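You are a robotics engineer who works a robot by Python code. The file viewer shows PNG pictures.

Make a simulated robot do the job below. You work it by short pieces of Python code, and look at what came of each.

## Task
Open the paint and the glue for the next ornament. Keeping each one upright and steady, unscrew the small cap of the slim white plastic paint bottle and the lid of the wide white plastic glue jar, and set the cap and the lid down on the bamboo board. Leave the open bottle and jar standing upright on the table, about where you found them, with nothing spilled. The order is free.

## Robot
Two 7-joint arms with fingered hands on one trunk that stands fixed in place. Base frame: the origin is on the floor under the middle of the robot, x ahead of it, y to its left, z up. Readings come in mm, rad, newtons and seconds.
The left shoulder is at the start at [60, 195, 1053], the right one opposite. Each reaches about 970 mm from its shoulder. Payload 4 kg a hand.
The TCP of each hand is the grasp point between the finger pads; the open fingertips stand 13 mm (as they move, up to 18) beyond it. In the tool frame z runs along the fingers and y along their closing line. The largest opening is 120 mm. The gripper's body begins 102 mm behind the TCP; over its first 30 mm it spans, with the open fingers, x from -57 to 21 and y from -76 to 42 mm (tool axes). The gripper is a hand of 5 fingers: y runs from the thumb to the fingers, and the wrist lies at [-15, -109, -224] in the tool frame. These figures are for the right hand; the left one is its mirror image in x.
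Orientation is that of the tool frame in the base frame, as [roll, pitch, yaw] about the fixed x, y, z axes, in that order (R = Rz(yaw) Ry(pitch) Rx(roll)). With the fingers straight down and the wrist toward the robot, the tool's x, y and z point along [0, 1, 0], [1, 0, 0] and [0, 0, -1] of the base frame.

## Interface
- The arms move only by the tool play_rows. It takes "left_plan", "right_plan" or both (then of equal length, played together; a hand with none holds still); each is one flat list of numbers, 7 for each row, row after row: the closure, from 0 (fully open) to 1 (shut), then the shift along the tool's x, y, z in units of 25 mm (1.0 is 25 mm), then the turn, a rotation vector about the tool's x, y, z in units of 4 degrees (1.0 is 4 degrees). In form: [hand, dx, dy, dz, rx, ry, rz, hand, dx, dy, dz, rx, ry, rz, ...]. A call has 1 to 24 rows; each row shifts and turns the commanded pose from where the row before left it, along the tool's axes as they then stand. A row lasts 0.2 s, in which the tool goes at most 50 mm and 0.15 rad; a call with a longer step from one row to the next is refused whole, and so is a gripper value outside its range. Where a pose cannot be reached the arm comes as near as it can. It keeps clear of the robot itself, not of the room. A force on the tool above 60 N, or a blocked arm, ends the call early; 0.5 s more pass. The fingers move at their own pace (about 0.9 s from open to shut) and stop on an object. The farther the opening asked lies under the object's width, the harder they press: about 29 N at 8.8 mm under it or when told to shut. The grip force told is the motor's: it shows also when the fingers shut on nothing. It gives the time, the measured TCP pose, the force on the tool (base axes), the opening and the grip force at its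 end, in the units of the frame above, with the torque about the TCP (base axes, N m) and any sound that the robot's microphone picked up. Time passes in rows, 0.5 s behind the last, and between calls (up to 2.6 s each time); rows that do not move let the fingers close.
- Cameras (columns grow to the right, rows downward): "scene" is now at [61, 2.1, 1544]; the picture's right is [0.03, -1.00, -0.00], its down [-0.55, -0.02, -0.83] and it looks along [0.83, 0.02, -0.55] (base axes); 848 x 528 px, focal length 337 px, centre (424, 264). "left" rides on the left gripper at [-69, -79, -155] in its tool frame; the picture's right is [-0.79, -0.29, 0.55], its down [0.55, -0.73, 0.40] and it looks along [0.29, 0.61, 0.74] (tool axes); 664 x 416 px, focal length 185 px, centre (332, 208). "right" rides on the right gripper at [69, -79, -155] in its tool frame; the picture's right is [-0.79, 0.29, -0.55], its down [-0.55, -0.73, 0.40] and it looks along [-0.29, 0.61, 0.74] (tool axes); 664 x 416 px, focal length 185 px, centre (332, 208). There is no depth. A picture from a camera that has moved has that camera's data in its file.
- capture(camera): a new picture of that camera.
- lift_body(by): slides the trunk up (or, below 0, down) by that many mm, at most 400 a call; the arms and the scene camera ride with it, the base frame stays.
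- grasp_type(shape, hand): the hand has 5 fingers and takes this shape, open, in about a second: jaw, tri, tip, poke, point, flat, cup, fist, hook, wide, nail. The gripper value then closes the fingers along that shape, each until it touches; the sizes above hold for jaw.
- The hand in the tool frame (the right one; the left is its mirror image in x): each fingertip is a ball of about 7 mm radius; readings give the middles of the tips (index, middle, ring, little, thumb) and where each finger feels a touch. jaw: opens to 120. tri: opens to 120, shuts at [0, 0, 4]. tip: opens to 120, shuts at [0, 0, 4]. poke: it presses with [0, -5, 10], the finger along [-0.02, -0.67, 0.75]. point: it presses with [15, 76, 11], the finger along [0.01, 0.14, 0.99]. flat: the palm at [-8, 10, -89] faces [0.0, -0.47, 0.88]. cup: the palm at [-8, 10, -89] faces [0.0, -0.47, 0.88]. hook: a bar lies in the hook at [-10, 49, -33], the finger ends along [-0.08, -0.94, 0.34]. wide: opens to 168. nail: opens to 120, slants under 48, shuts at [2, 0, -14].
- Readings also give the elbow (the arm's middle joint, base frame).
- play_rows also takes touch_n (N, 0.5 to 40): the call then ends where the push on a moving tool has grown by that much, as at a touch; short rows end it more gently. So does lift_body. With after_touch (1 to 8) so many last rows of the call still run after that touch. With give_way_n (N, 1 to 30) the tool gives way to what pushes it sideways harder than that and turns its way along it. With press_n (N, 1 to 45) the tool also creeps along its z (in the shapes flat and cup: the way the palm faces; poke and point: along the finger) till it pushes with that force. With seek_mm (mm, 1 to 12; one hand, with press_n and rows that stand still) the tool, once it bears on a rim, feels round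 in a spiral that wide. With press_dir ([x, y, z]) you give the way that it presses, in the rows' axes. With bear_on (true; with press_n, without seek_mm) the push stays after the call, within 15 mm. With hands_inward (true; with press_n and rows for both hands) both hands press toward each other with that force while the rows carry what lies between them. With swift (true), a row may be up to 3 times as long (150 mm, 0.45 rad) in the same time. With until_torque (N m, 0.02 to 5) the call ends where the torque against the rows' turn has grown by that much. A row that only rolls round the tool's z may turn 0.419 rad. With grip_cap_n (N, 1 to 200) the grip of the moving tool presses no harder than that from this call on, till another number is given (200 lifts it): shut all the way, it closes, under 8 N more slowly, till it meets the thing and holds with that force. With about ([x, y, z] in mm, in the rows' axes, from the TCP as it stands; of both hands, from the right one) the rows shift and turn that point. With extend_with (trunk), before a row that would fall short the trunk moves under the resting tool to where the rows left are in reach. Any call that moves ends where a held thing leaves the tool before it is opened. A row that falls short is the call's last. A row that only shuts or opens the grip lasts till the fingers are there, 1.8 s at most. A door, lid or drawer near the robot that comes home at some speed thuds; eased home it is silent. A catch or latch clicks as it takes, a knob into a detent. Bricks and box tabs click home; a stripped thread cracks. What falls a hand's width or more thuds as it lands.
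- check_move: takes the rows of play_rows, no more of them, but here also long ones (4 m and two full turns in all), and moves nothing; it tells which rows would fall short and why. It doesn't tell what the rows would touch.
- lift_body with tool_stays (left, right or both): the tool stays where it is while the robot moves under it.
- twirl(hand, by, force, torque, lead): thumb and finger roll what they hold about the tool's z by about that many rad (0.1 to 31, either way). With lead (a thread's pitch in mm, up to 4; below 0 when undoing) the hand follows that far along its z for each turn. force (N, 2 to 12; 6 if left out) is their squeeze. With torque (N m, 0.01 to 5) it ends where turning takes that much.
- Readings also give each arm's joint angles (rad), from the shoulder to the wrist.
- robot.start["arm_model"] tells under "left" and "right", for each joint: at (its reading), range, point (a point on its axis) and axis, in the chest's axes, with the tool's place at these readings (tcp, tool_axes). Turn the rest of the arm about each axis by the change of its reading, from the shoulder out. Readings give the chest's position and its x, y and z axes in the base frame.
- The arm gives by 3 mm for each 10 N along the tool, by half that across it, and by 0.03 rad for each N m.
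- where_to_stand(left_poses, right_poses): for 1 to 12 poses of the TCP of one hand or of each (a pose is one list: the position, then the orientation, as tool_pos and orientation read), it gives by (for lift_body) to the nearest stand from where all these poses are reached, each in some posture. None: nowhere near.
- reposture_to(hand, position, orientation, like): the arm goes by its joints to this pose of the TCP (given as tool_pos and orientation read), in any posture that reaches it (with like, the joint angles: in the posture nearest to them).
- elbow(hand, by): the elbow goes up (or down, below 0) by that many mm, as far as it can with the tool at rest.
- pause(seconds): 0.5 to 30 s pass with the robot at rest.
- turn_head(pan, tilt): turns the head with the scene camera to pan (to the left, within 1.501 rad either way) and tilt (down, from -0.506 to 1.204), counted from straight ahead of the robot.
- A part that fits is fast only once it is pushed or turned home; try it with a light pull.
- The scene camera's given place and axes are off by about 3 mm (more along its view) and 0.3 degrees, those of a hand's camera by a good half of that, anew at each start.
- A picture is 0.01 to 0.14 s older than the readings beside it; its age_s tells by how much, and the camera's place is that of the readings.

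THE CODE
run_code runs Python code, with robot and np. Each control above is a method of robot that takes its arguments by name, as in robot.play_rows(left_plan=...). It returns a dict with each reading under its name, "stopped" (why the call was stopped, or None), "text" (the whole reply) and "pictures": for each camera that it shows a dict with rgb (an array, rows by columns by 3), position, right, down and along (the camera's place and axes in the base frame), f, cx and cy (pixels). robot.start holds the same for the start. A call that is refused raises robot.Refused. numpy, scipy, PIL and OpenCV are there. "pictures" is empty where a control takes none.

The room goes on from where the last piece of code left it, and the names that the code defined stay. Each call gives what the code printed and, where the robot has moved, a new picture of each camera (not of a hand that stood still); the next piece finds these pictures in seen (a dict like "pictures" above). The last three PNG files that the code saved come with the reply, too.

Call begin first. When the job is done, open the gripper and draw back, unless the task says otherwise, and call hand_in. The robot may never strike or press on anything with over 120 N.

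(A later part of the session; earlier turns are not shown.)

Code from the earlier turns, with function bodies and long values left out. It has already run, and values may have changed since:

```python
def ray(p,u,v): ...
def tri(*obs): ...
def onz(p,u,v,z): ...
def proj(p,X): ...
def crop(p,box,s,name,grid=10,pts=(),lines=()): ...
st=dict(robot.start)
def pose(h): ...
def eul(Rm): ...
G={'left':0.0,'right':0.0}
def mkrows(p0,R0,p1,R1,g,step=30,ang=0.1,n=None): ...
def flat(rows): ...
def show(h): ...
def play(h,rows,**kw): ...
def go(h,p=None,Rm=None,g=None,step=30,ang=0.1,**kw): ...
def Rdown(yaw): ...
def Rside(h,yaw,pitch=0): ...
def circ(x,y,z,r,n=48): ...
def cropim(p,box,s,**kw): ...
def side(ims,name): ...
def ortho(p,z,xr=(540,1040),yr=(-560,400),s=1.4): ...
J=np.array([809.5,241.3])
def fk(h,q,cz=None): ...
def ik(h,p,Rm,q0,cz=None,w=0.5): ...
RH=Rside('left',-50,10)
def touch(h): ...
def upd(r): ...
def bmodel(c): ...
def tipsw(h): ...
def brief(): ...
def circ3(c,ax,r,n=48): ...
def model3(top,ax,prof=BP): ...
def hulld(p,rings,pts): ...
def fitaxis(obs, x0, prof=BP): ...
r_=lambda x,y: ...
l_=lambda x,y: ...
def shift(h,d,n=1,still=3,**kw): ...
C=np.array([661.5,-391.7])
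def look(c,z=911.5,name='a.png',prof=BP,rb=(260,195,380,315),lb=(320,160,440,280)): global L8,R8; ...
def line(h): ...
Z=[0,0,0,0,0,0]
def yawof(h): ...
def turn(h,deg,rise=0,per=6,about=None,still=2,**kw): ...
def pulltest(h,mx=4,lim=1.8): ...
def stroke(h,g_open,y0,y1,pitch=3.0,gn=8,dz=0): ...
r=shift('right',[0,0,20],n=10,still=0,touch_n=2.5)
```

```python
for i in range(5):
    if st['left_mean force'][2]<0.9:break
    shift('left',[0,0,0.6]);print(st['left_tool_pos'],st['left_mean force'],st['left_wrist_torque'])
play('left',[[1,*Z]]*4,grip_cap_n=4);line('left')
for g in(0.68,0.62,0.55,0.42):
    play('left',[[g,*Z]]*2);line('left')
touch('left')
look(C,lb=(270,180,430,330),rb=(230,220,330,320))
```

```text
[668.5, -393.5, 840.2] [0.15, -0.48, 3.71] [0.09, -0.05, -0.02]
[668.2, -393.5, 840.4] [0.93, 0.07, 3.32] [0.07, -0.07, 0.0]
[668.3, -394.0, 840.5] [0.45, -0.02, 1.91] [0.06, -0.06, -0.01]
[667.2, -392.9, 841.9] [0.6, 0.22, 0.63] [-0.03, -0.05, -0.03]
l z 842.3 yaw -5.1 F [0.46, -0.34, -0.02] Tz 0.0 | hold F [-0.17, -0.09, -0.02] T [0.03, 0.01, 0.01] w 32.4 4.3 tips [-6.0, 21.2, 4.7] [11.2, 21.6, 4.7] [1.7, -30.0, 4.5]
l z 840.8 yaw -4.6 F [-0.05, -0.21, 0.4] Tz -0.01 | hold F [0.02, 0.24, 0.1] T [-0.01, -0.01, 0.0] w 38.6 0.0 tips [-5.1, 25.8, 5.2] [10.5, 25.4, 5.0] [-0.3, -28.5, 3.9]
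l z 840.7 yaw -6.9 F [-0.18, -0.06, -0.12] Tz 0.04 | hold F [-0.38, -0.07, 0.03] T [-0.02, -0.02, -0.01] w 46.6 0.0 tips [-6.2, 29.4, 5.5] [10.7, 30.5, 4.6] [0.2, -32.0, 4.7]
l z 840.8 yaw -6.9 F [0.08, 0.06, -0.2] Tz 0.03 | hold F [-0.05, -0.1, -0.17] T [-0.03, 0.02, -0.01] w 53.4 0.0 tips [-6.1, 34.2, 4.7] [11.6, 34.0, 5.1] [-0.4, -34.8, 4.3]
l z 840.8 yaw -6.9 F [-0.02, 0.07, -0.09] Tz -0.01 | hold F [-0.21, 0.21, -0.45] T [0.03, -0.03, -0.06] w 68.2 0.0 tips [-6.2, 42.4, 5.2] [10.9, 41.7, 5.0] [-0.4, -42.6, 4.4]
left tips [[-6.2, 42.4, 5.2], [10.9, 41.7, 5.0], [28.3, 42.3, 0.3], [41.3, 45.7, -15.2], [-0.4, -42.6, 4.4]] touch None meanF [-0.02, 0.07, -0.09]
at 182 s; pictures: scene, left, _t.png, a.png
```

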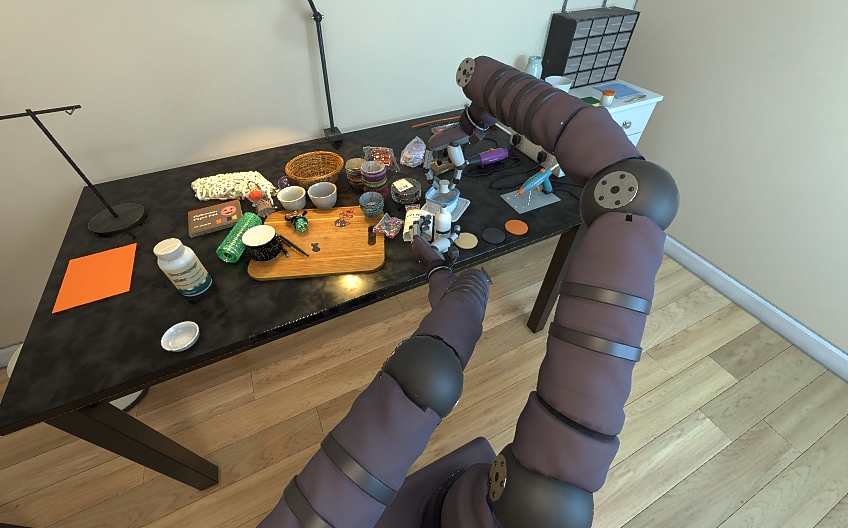

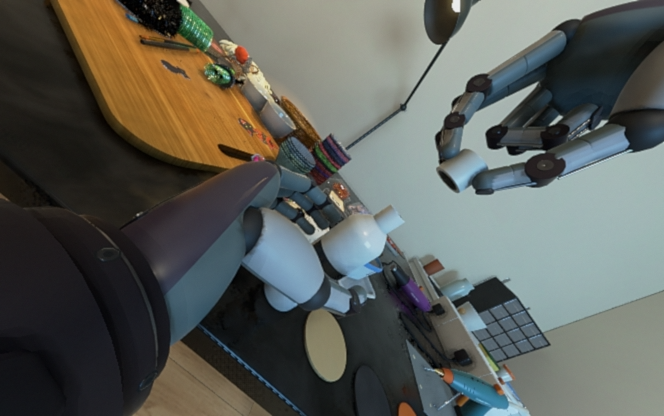

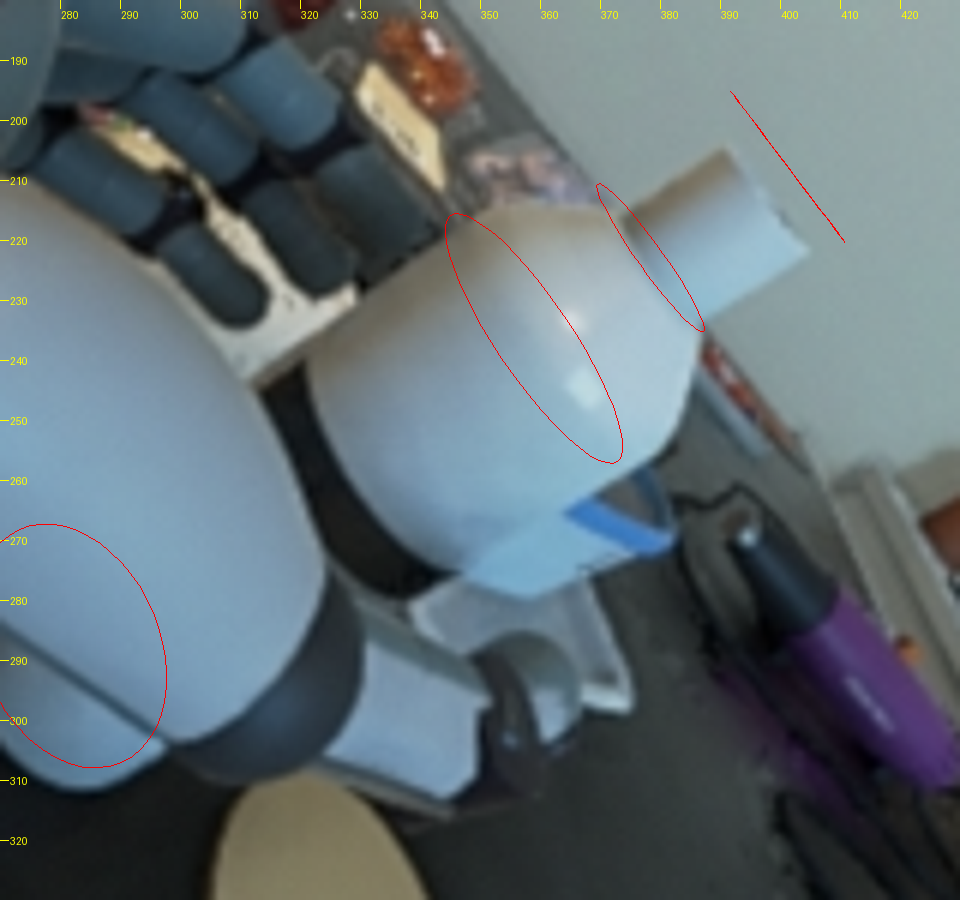

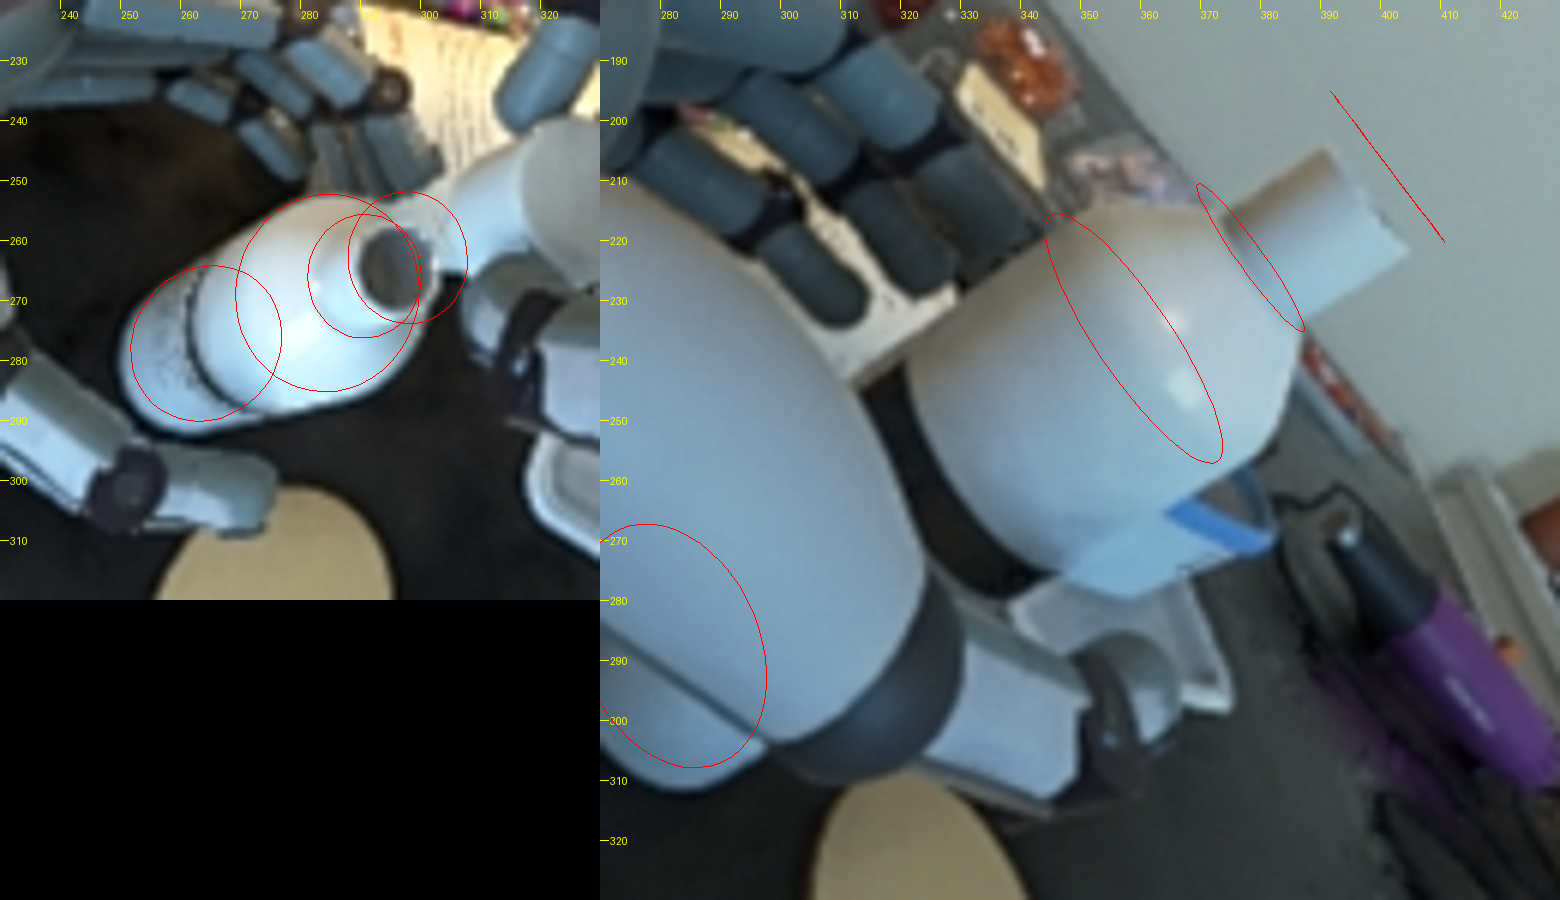

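```python
r=play('left',[[0.42,0,-0.06,-0.2,0,0,0]]*2+[[0.42,-0.03,0,-0.4,0,0,0]]*4,touch_n=3);show('left')
if not r['stopped']:
    play('left',[[0.42,-0.4,0,-0.7,0,0,0]]*4);show('left')
    p0,R0=pose('left')
    a=np.array([580,-250,930.]);mid=np.array([580,-60,1000.]);end=np.array([640,230,1040.])
    rows=mkrows(p0,R0,a,RH,0.42,25,0.06)+mkrows(a,RH,mid,RH,0.42,40)+mkrows(mid,RH,end,Rdown(0),0.42,40,0.13)
    print(len(rows));c=robot.check_move(left_plan=flat(rows));print(c['text'])
    if 'every row' in c['text']: play('left',rows);show('left')
upd(robot.turn_head(pan=-0.1,tilt=0.8));line('right')
```

```text
left pos [ 632.2 -358.2  845.2] rpy [2.326, 1.532, 1.45] F [0.1, -1.0, 0.0] T [0.01, -0.01, 0.02] w 68.2 gf 0.0 q [-1.285, 1.464, -0.555, 1.281, 1.168, -0.822, 1.084] elb [179.7, -114.3, 1072.6]
left pos [ 587.7 -304.8  884.7] rpy [2.315, 1.531, 1.436] F [0.4, -0.2, -0.7] T [-0.01, 0.0, 0.02] w 68.2 gf 0.1 q [-1.419, 1.295, -0.595, 1.623, 1.08, -0.864, 1.244] elb [131.3, -103.8, 1130.5]
21
every row is in reach
left fingertips at the last pose, as now bent (base frame): [[681.0, 224.0, 1036.0], [681.0, 241.0, 1036.0], [682.0, 258.0, 1041.0], [684.0, 272.0, 1056.0], [596.0, 230.0, 1037.0]]
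left pos [ 637.9  229.7 1042.2] rpy [-3.138, 0.001, 1.575] F [0.5, -0.4, -0.5] T [-0.04, -0.03, -0.02] w 68.3 gf 0.0 q [-0.908, 0.326, -0.831, 1.574, -0.22, 0.742, 0.182] elb [167.9, 220.8, 1289.2]
r z 971.3 yaw 40.2 F None Tz -0.02 | hold F None T [-0.04, 0.0, -0.02] w 18.5 6.6 tips [8.8, 13.6, 5.1] [-9.5, 15.1, 4.7] [0.7, -19.6, 3.6]
at 192 s; pictures: scene, left
```

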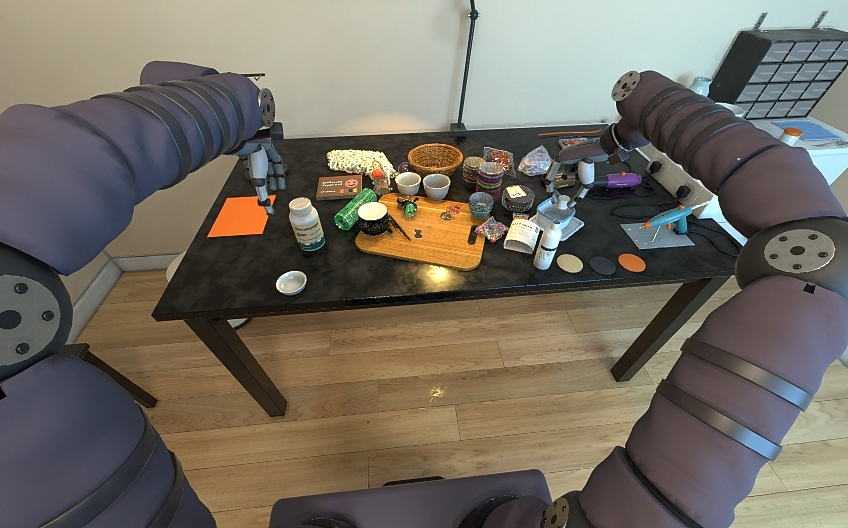

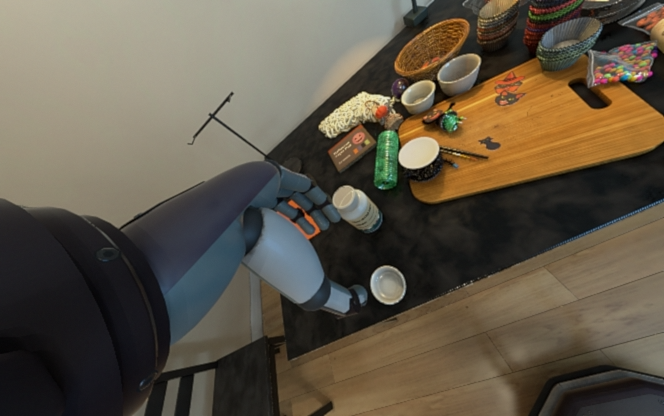

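```python
go('right',[680,-330,985],Rdown(30),step=20)
go('right',[720,-172,960],Rdown(10),step=25)
go('right',[720,-172,840],Rdown(10),step=20)
touch('right')
R9=robot.capture(camera='right')['pictures']['right']
im=ortho(R9,777,(600,950),(-320,150),2.4);im.save('a.png')
```

```text
right pos [ 680.  -328.9  984.6] rpy [-3.141, -0.003, 2.094] F [0.0, -0.3, -0.3] T [0.03, 0.05, -0.02] w 18.5 gf 6.7 q [0.515, 0.452, 0.658, 1.304, -0.339, 0.93, -0.48] elb [231.4, -366.5, 1212.8]
right pos [ 721.7 -171.9  959.8] rpy [3.137, -0.002, 1.749] F [-0.6, 0.0, -0.9] T [0.01, 0.0, -0.02] w 18.5 gf 6.5 q [0.038, 0.496, 0.349, 1.51, -0.784, 0.686, 0.429] elb [258.2, -289.0, 1230.8]
right pos [ 717.3 -173.4  840.4] rpy [-3.141, -0.001, 1.737] F [-1.0, 0.3, -0.6] T [0.0, -0.03, -0.02] w 18.5 gf 7.1 q [-0.031, 0.579, 0.119, 1.709, -0.967, 0.377, 0.658] elb [281.5, -278.6, 1215.3]
right tips [[8.8, 13.6, 5.1], [-9.5, 15.1, 4.7], [-24.4, -5.7, -78.6], [-37.6, -5.8, -84.5], [0.7, -19.6, 3.6]] touch [[6.0, 8.9, 5.6], [-5.8, 11.2, 4.3], None, None, [-0.2, -14.1, 3.0]] meanF None
at 197 s; pictures: scene, right, a.png
```

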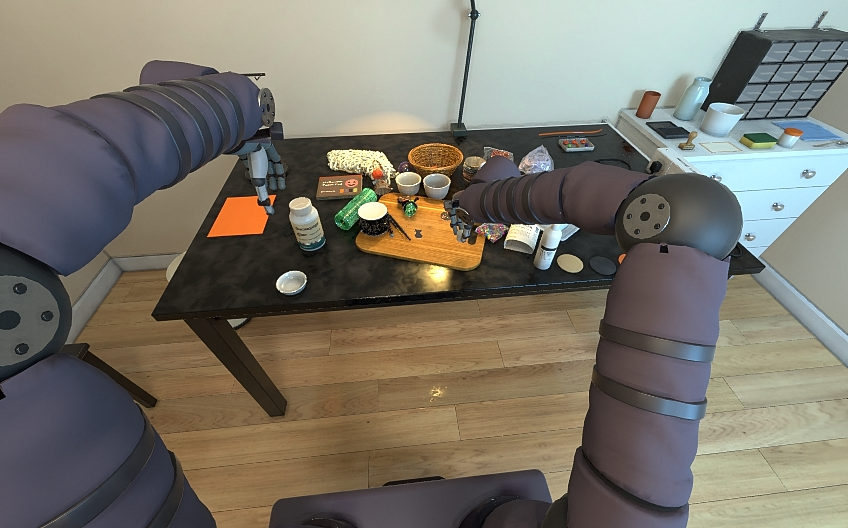

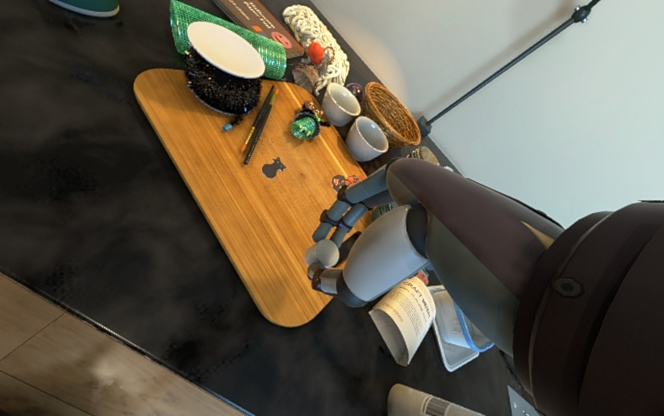

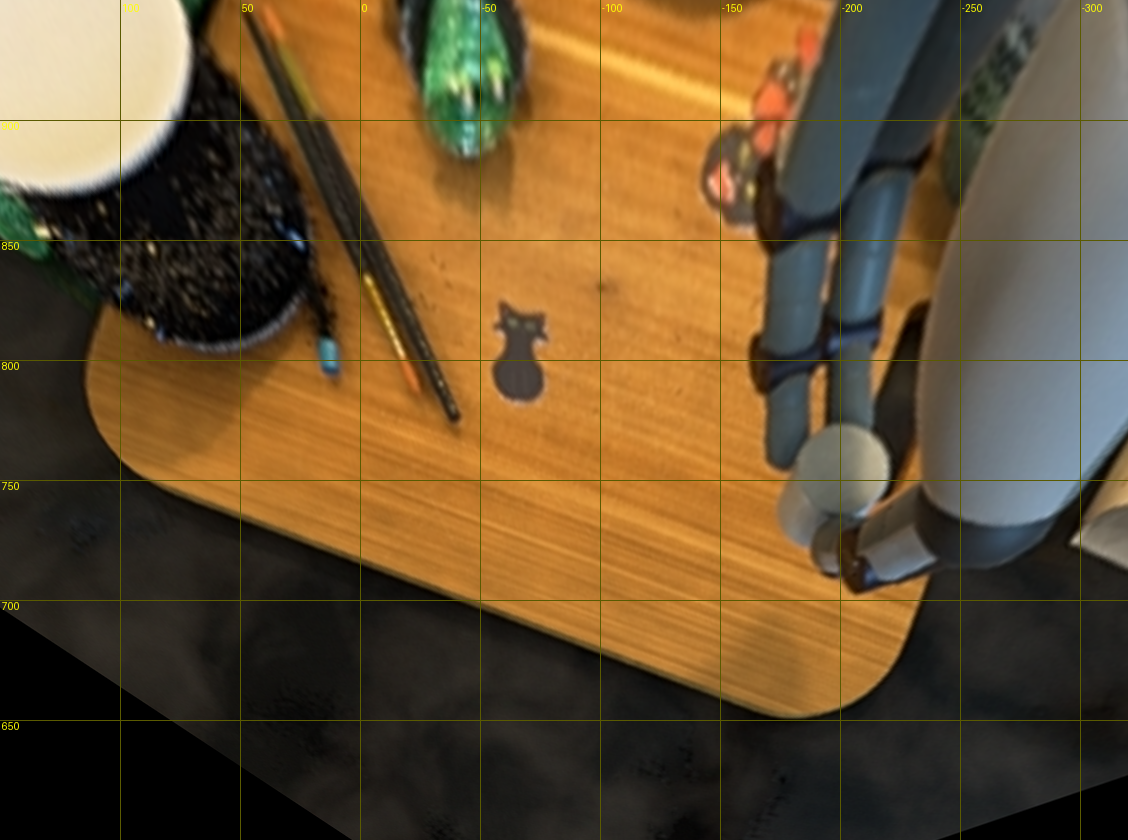

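```python
go('right',[718,-175,808],Rdown(10),step=10,touch_n=3)
p,Rm=pose('right')
r=play('right',mkrows(p,Rm,p-[0,0,23],Rm,1,1.0),touch_n=2);line('right')
play('right',[[1,*Z]]*3);line('right');touch('right')
R9=robot.capture(camera='right')['pictures']['right'];crop(R9,(270,200,380,310),7,'a.png')
```

```text
right pos [ 717.7 -176.4  807.3] rpy [-3.139, -0.003, 1.746] F [-0.2, -0.1, 0.3] T [0.01, 0.04, -0.02] w 18.5 gf 6.5 q [-0.058, 0.618, 0.037, 1.737, -1.019, 0.288, 0.71] elb [293.9, -270.6, 1206.7]
STOPPED stopped in row 21 (right hand): the force on the tool changed by as much as was asked; the commanded pose now lies on the row's line, as far along as the tool got
r z 790.6 yaw 10.0 F None Tz 0.01 | hold F None T [-0.02, 0.02, 0.02] w 18.4 7.8 tips [9.0, 13.1, 5.5] [-9.5, 15.1, 4.7] [0.7, -19.6, 3.6]
r z 790.8 yaw 10.0 F [0.1, -0.02, 1.05] Tz 0.02 | hold F [-0.14, 0.26, 0.07] T [-0.02, -0.01, 0.0] w 19.0 5.5 tips [9.0, 13.1, 5.5] [-9.5, 15.1, 4.7] [0.3, -19.8, 4.3]
right tips [[9.0, 13.1, 5.5], [-9.5, 15.1, 4.7], [-24.4, -5.7, -78.6], [-38.2, -6.2, -82.8], [0.3, -19.8, 4.3]] touch [[5.4, 9.6, 4.2], [-6.0, 11.1, 4.6], None, None, [-1.4, -13.8, 4.1]] meanF [0.1, -0.02, 1.05]
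at 204 s; pictures: scene, right, a.png
```

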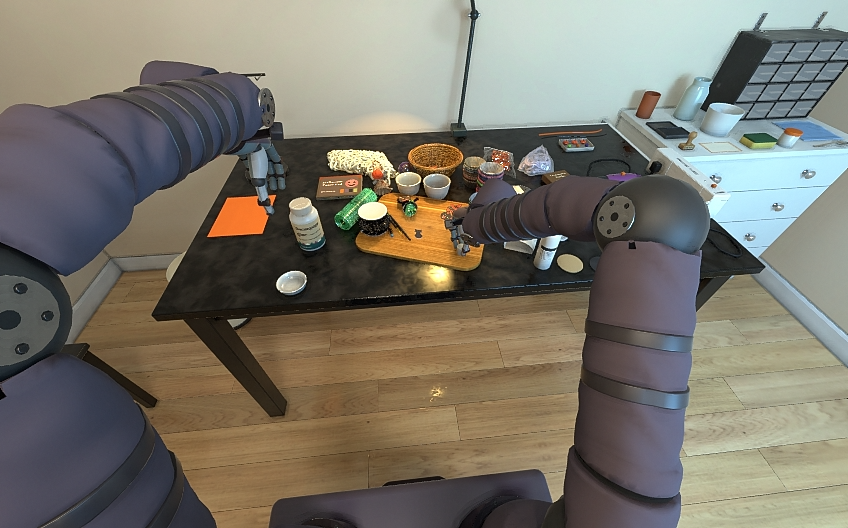

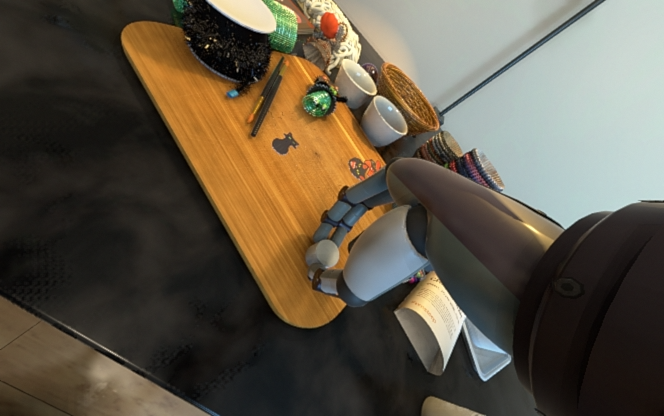

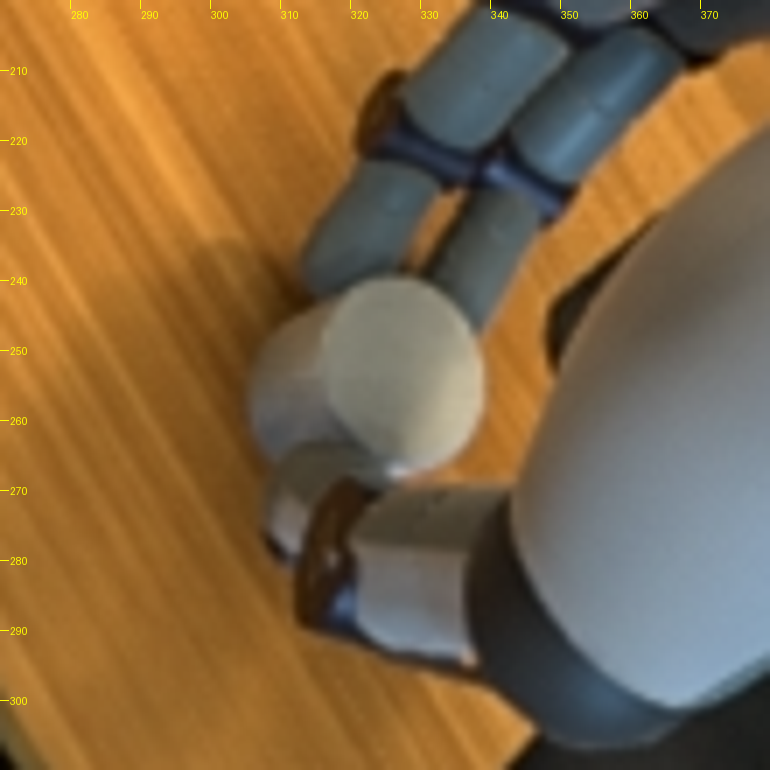

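```python
for g in(0.78,0.7,0.62):
    play('right',[[g,*Z]]*2);line('right')
shift('right',[0,0,30],n=5,still=0)
shift('right',[0,0,140],n=6,still=1);show('right')
R9=robot.capture(camera='right')['pictures']['right'];crop(R9,(200,200,360,340),6,'a.png')
```

```text
r z 790.3 yaw 10.0 F [0.01, 0.36, 0.22] Tz 0.0 | hold F [0.09, 0.1, -0.08] T [-0.01, -0.01, 0.0] w 26.2 0.1 tips [9.3, 21.9, 4.7] [-8.7, 20.4, 5.1] [0.1, -20.6, 4.7]
r z 790.4 yaw 10.0 F [-0.06, 0.09, 0.06] Tz 0.0 | hold F [0.1, 0.29, -0.23] T [0.0, -0.04, -0.06] w 35.0 0.0 tips [9.1, 24.9, 4.5] [-9.1, 25.0, 5.0] [0.0, -26.3, 3.7]
r z 790.4 yaw 10.0 F [0.13, 0.23, 0.0] Tz -0.02 | hold F [0.11, 0.01, 0.2] T [0.02, 0.0, 0.01] w 44.1 0.0 tips [8.8, 30.1, 4.2] [-8.3, 30.3, 4.9] [-1.7, -30.8, 3.5]
right pos [ 717.3 -175.4  959.1] rpy [-3.14, -0.003, 1.746] F [0.2, -0.1, -0.3] T [-0.02, 0.0, -0.03] w 44.3 gf 0.2 q [0.024, 0.485, 0.326, 1.517, -0.761, 0.688, 0.417] elb [259.1, -289.2, 1232.8]
at 210 s; pictures: scene, right, a.png
```

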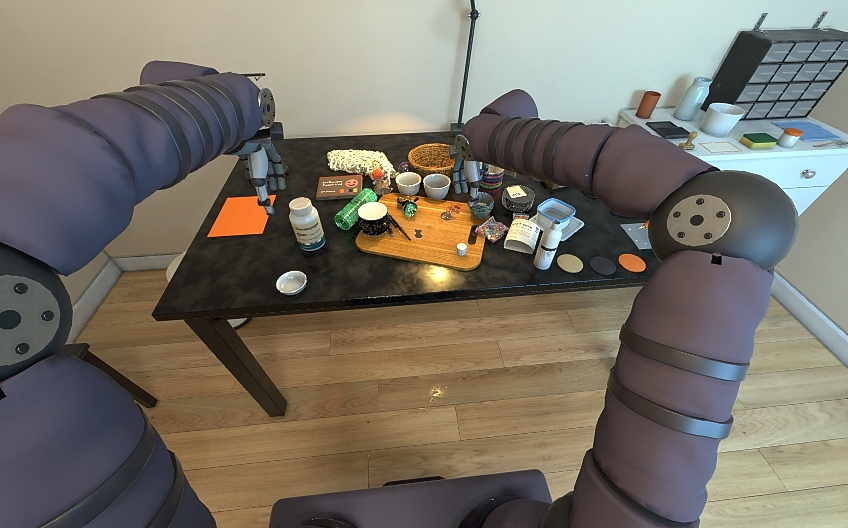

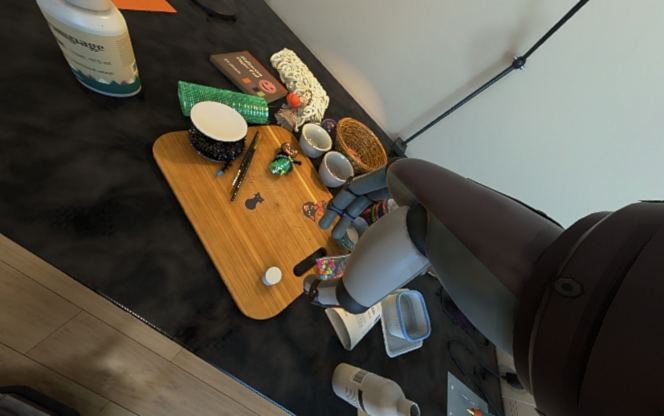

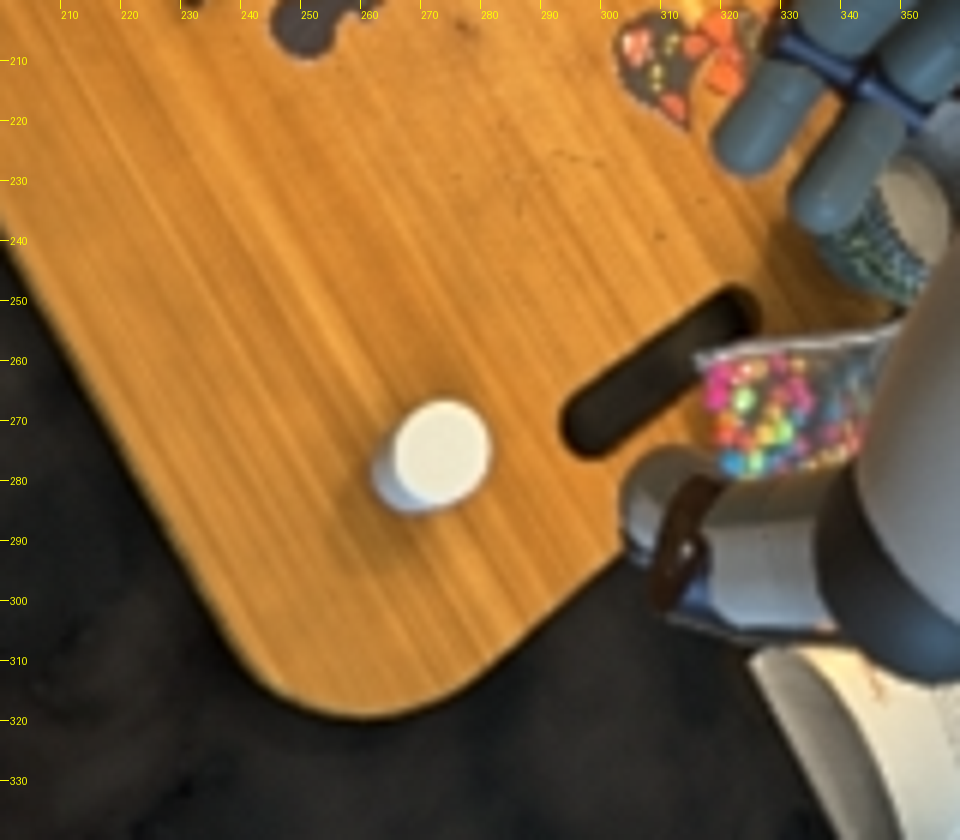

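```python
go('left',[700,340,1030],Rdown(0),step=30)
go('right',[640,-120,1000],Rdown(15),step=30)
upd(robot.grasp_type(shape='jaw',hand='right'));G['right']=0
upd(robot.grasp_type(shape='tri',hand='left'));G['left']=0
RJ=Rside('right',40,5);fj=np.array([np.cos(np.radians(40)),np.sin(np.radians(40)),0])
tj=np.r_[J,843]+3*fj
p0,R0=pose('right')
mid=np.array([650,40,985.]);pj=tj-125*fj+[0,0,70]
rows=mkrows(p0,R0,mid,RJ,0.2,40,0.12)+mkrows(mid,RJ,pj,RJ,0.2,30)
c=robot.check_move(right_plan=flat(rows+mkrows(pj,RJ,tj-100*fj,RJ,.2,40)+mkrows(tj-100*fj,RJ,tj,RJ,.2,40)));print(len(rows),c['text'])
if 'every row' in c['text']:
    play('right',rows);show('right')
upd(robot.turn_head(pan=0.25,tilt=0.8))
```

```text
left pos [ 699.9  339.4 1029.9] rpy [-3.141, 0.003, 1.574] F [0.2, 0.0, 0.3] T [0.01, 0.03, 0.0] w 68.3 gf 0.0 q [-0.408, 0.487, -0.597, 1.192, 0.014, 0.85, -0.157] elb [246.2, 241.6, 1253.1]
right pos [ 641.2 -121.6 1001.1] rpy [-3.14, 0.006, 1.835] F [-0.2, 0.5, 0.4] T [-0.01, 0.03, -0.02] w 44.3 gf 0.2 q [-0.054, 0.297, 0.365, 1.726, -0.724, 0.707, 0.456] elb [195.6, -288.2, 1265.9]
Traceback (most recent call last):
  File "code38", line 11, in <module>
    c=robot.check_move(right_plan=flat(rows+mkrows(pj,RJ,tj-100*fj,RJ,.2,40)+mkrows(tj-100*fj,RJ,tj,RJ,.2,40)));print(len(rows),c['text'])
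Refused: plan must be a list of 7 to 168 entries
at 216 s; pictures: scene, right, left
```

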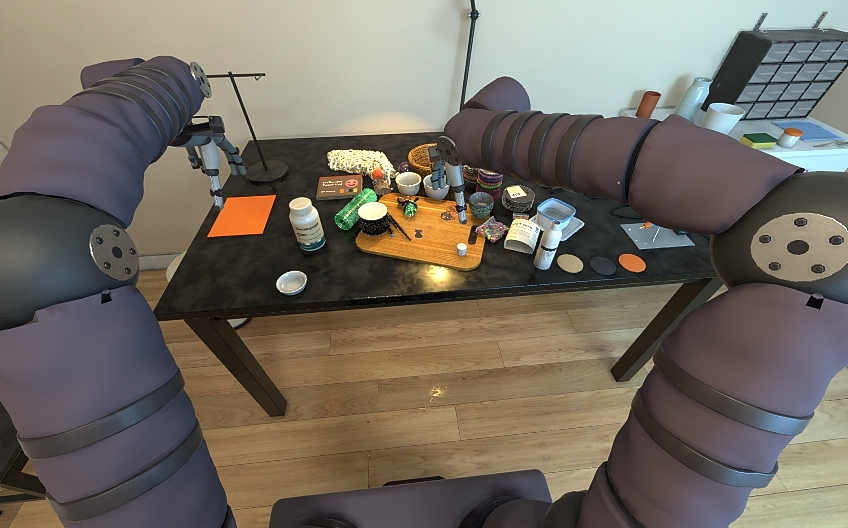

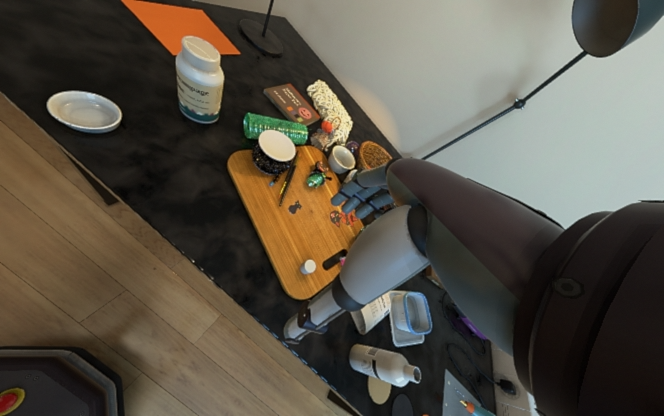

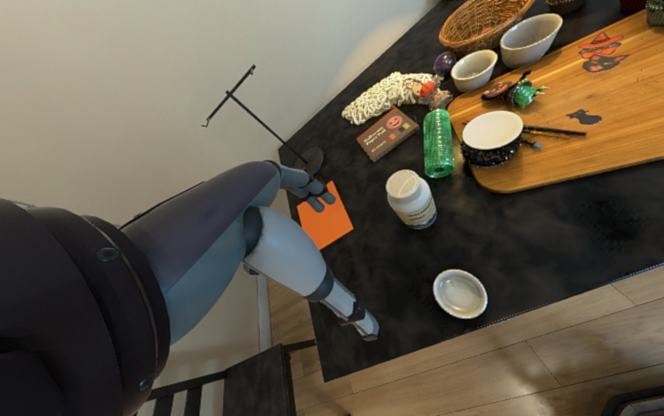

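```python
c=robot.check_move(right_plan=flat(rows+mkrows(pj,RJ,tj-100*fj,RJ,.2,n=1)+mkrows(tj-100*fj,RJ,tj,RJ,.2,n=1)));print(len(rows),c['text'])
if 'every row' in c['text']:
    play('right',rows);show('right')
upd(robot.turn_head(pan=0.25,tilt=0.8))
R10=robot.capture(camera='right')['pictures']['right'];L10=robot.capture(camera='left')['pictures']['left']
JP=[(0,25.5),(19,25.5),(36,35),(141,35)]
m=model3([*J,905],[0,0,1],JP)
u=proj(R10,[*J,840]).astype(int);v=proj(L10,[*J,840]).astype(int)
side([cropim(R10,(u[0]-65,u[1]-65,u[0]+65,u[1]+65),6,lines=m),cropim(L10,(v[0]-45,v[1]-50,v[0]+45,v[1]+47),8,lines=m)],'a.png')
```

```text
22 every row is in reach
right fingertips at the last pose, as now bent (base frame): [[859.0, 197.0, 849.0], [857.0, 197.0, 832.0], [853.0, 192.0, 816.0], [839.0, 179.0, 802.0], [770.0, 298.0, 844.0]]
right pos [717.1 168.1 912.3] rpy [-3.131, -1.481, 0.691] F [0.9, 0.3, 0.7] T [-0.01, 0.01, 0.0] w 95.8 gf 0.1 q [-1.108, 1.129, -0.595, 1.599, 0.955, -0.78, 1.129] elb [224.1, 33.4, 1168.5]
at 226 s; pictures: scene, right, _t.png, a.png
```

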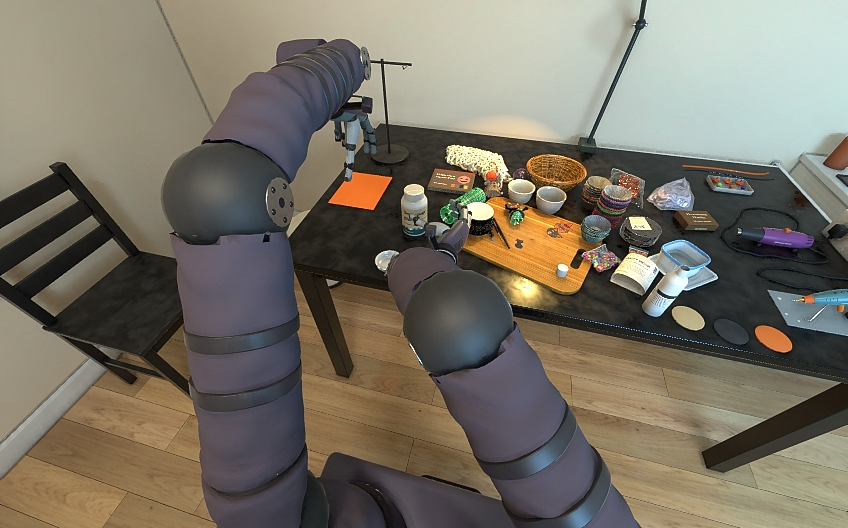

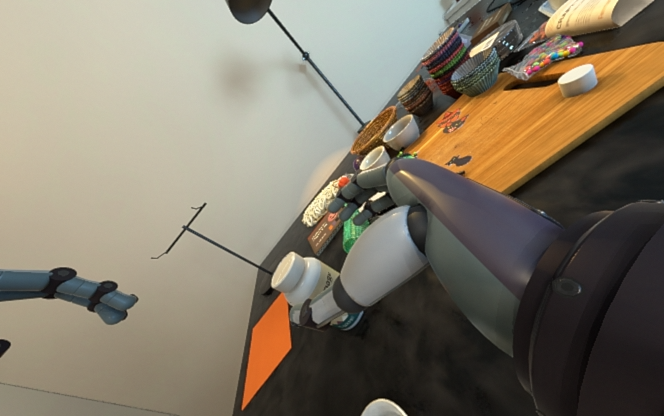

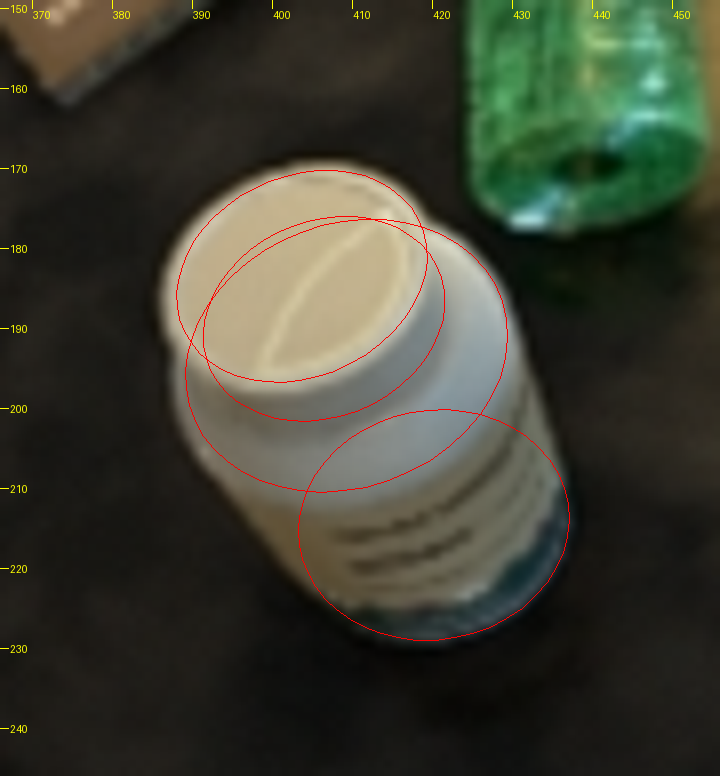

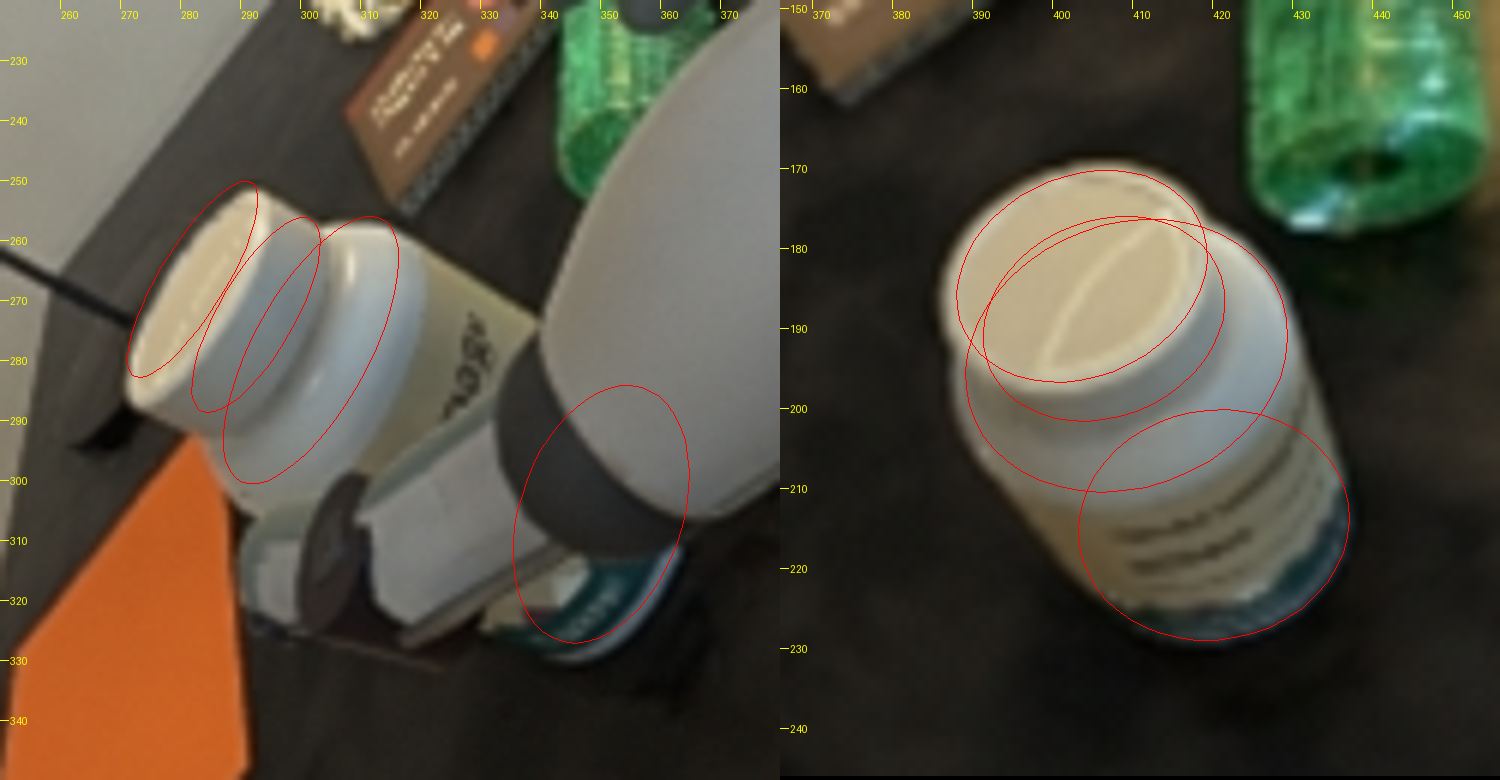

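```python
J2=np.array([808.5,244.5]);tj=np.r_[J2,843]+3*fj
go('right',tj-105*fj+[0,0,12],RJ,step=12,touch_n=4)
go('right',tj-70*fj+[0,0,3],RJ,step=8,touch_n=3)
R10=robot.capture(camera='right')['pictures']['right'];L10=robot.capture(camera='left')['pictures']['left']
JP=[(0,27),(19,27),(38,36),(140,36)]
m=model3([*J2,904],[0,0,1],JP)
side([cropim(R10,(230,190,380,340),5,lines=m),cropim(L10,(380,130,540,290),4.7,lines=m)],'a.png')
```

```text
right pos [730.5 176.4 855.1] rpy [3.114, -1.488, 0.722] F [0.6, -0.2, 0.3] T [0.01, 0.0, 0.01] w 95.8 gf 0.0 q [-1.038, 1.267, -0.546, 1.501, 0.951, -0.84, 1.168] elb [252.3, 50.5, 1122.6]
right pos [756.7 200.5 848.3] rpy [3.138, -1.481, 0.698] F [0.4, -0.2, 0.0] T [-0.02, -0.01, 0.01] w 95.8 gf 0.0 q [-0.986, 1.33, -0.525, 1.326, 1.018, -0.785, 1.052] elb [268.0, 50.1, 1100.4]
at 231 s; pictures: scene, right, _t.png, a.png
```

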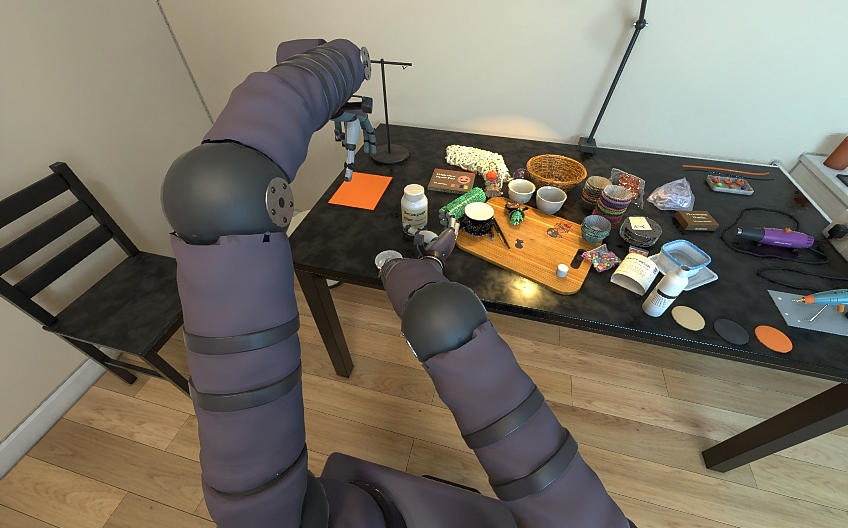

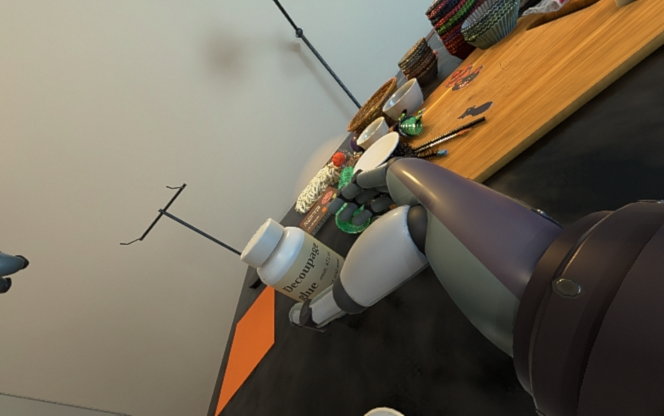

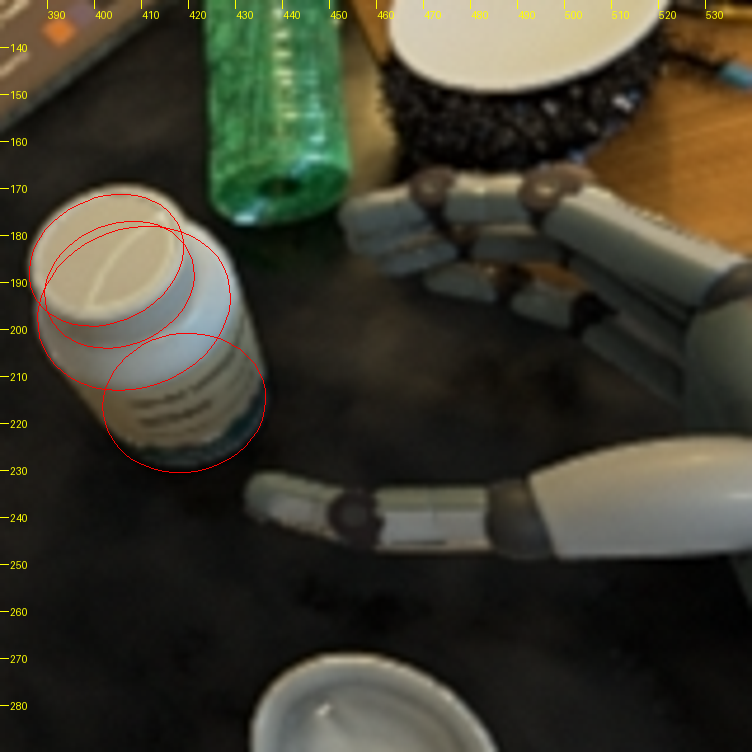

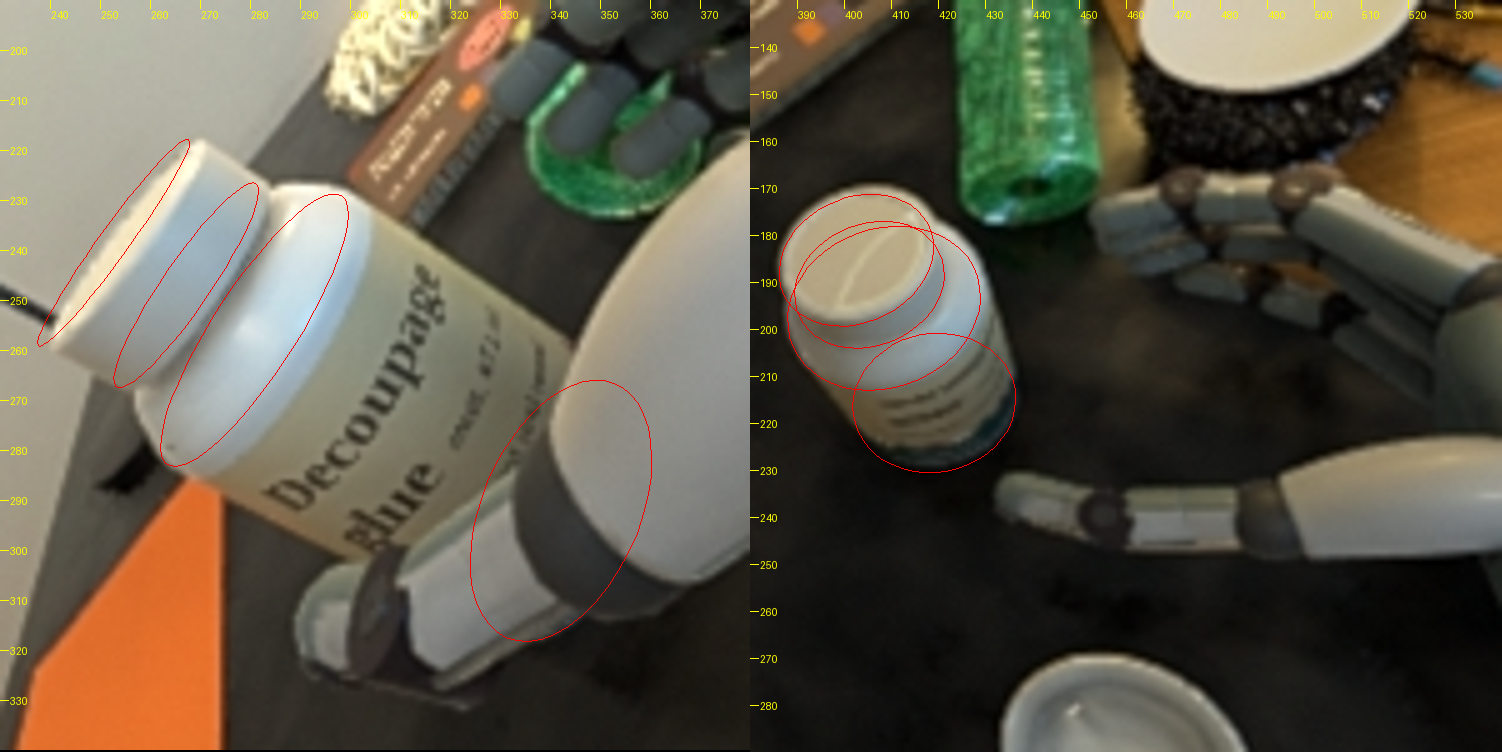

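```python
J2=np.array([809,243.3]);tj=np.r_[J2,841]+3*fj
r=go('right',tj,RJ,step=6,touch_n=3)
R10=robot.capture(camera='right')['pictures']['right'];L10=robot.capture(camera='left')['pictures']['left']
JP=[(0,27.3),(19,27.3),(38,37),(139,37)]
m=model3([*J2,903],[0,0,1],JP)
side([cropim(R10,(210,160,380,340),4.2,lines=m),cropim(L10,(370,140,490,260),6,lines=m)],'a.png')
p,Rm=pose('right');print(Rm.T@(np.r_[J2,841]-p))
```

```text
right pos [809.6 245.6 838.9] rpy [-3.073, -1.481, 0.634] F [-0.4, -0.7, 0.3] T [0.0, -0.03, 0.01] w 95.8 gf 0.0 q [-0.862, 1.471, -0.485, 0.932, 1.178, -0.681, 0.78] elb [302.2, 45.6, 1043.7]
[ 1.93  1.36 -2.12]
at 235 s; pictures: scene, right, _t.png, a.png
```

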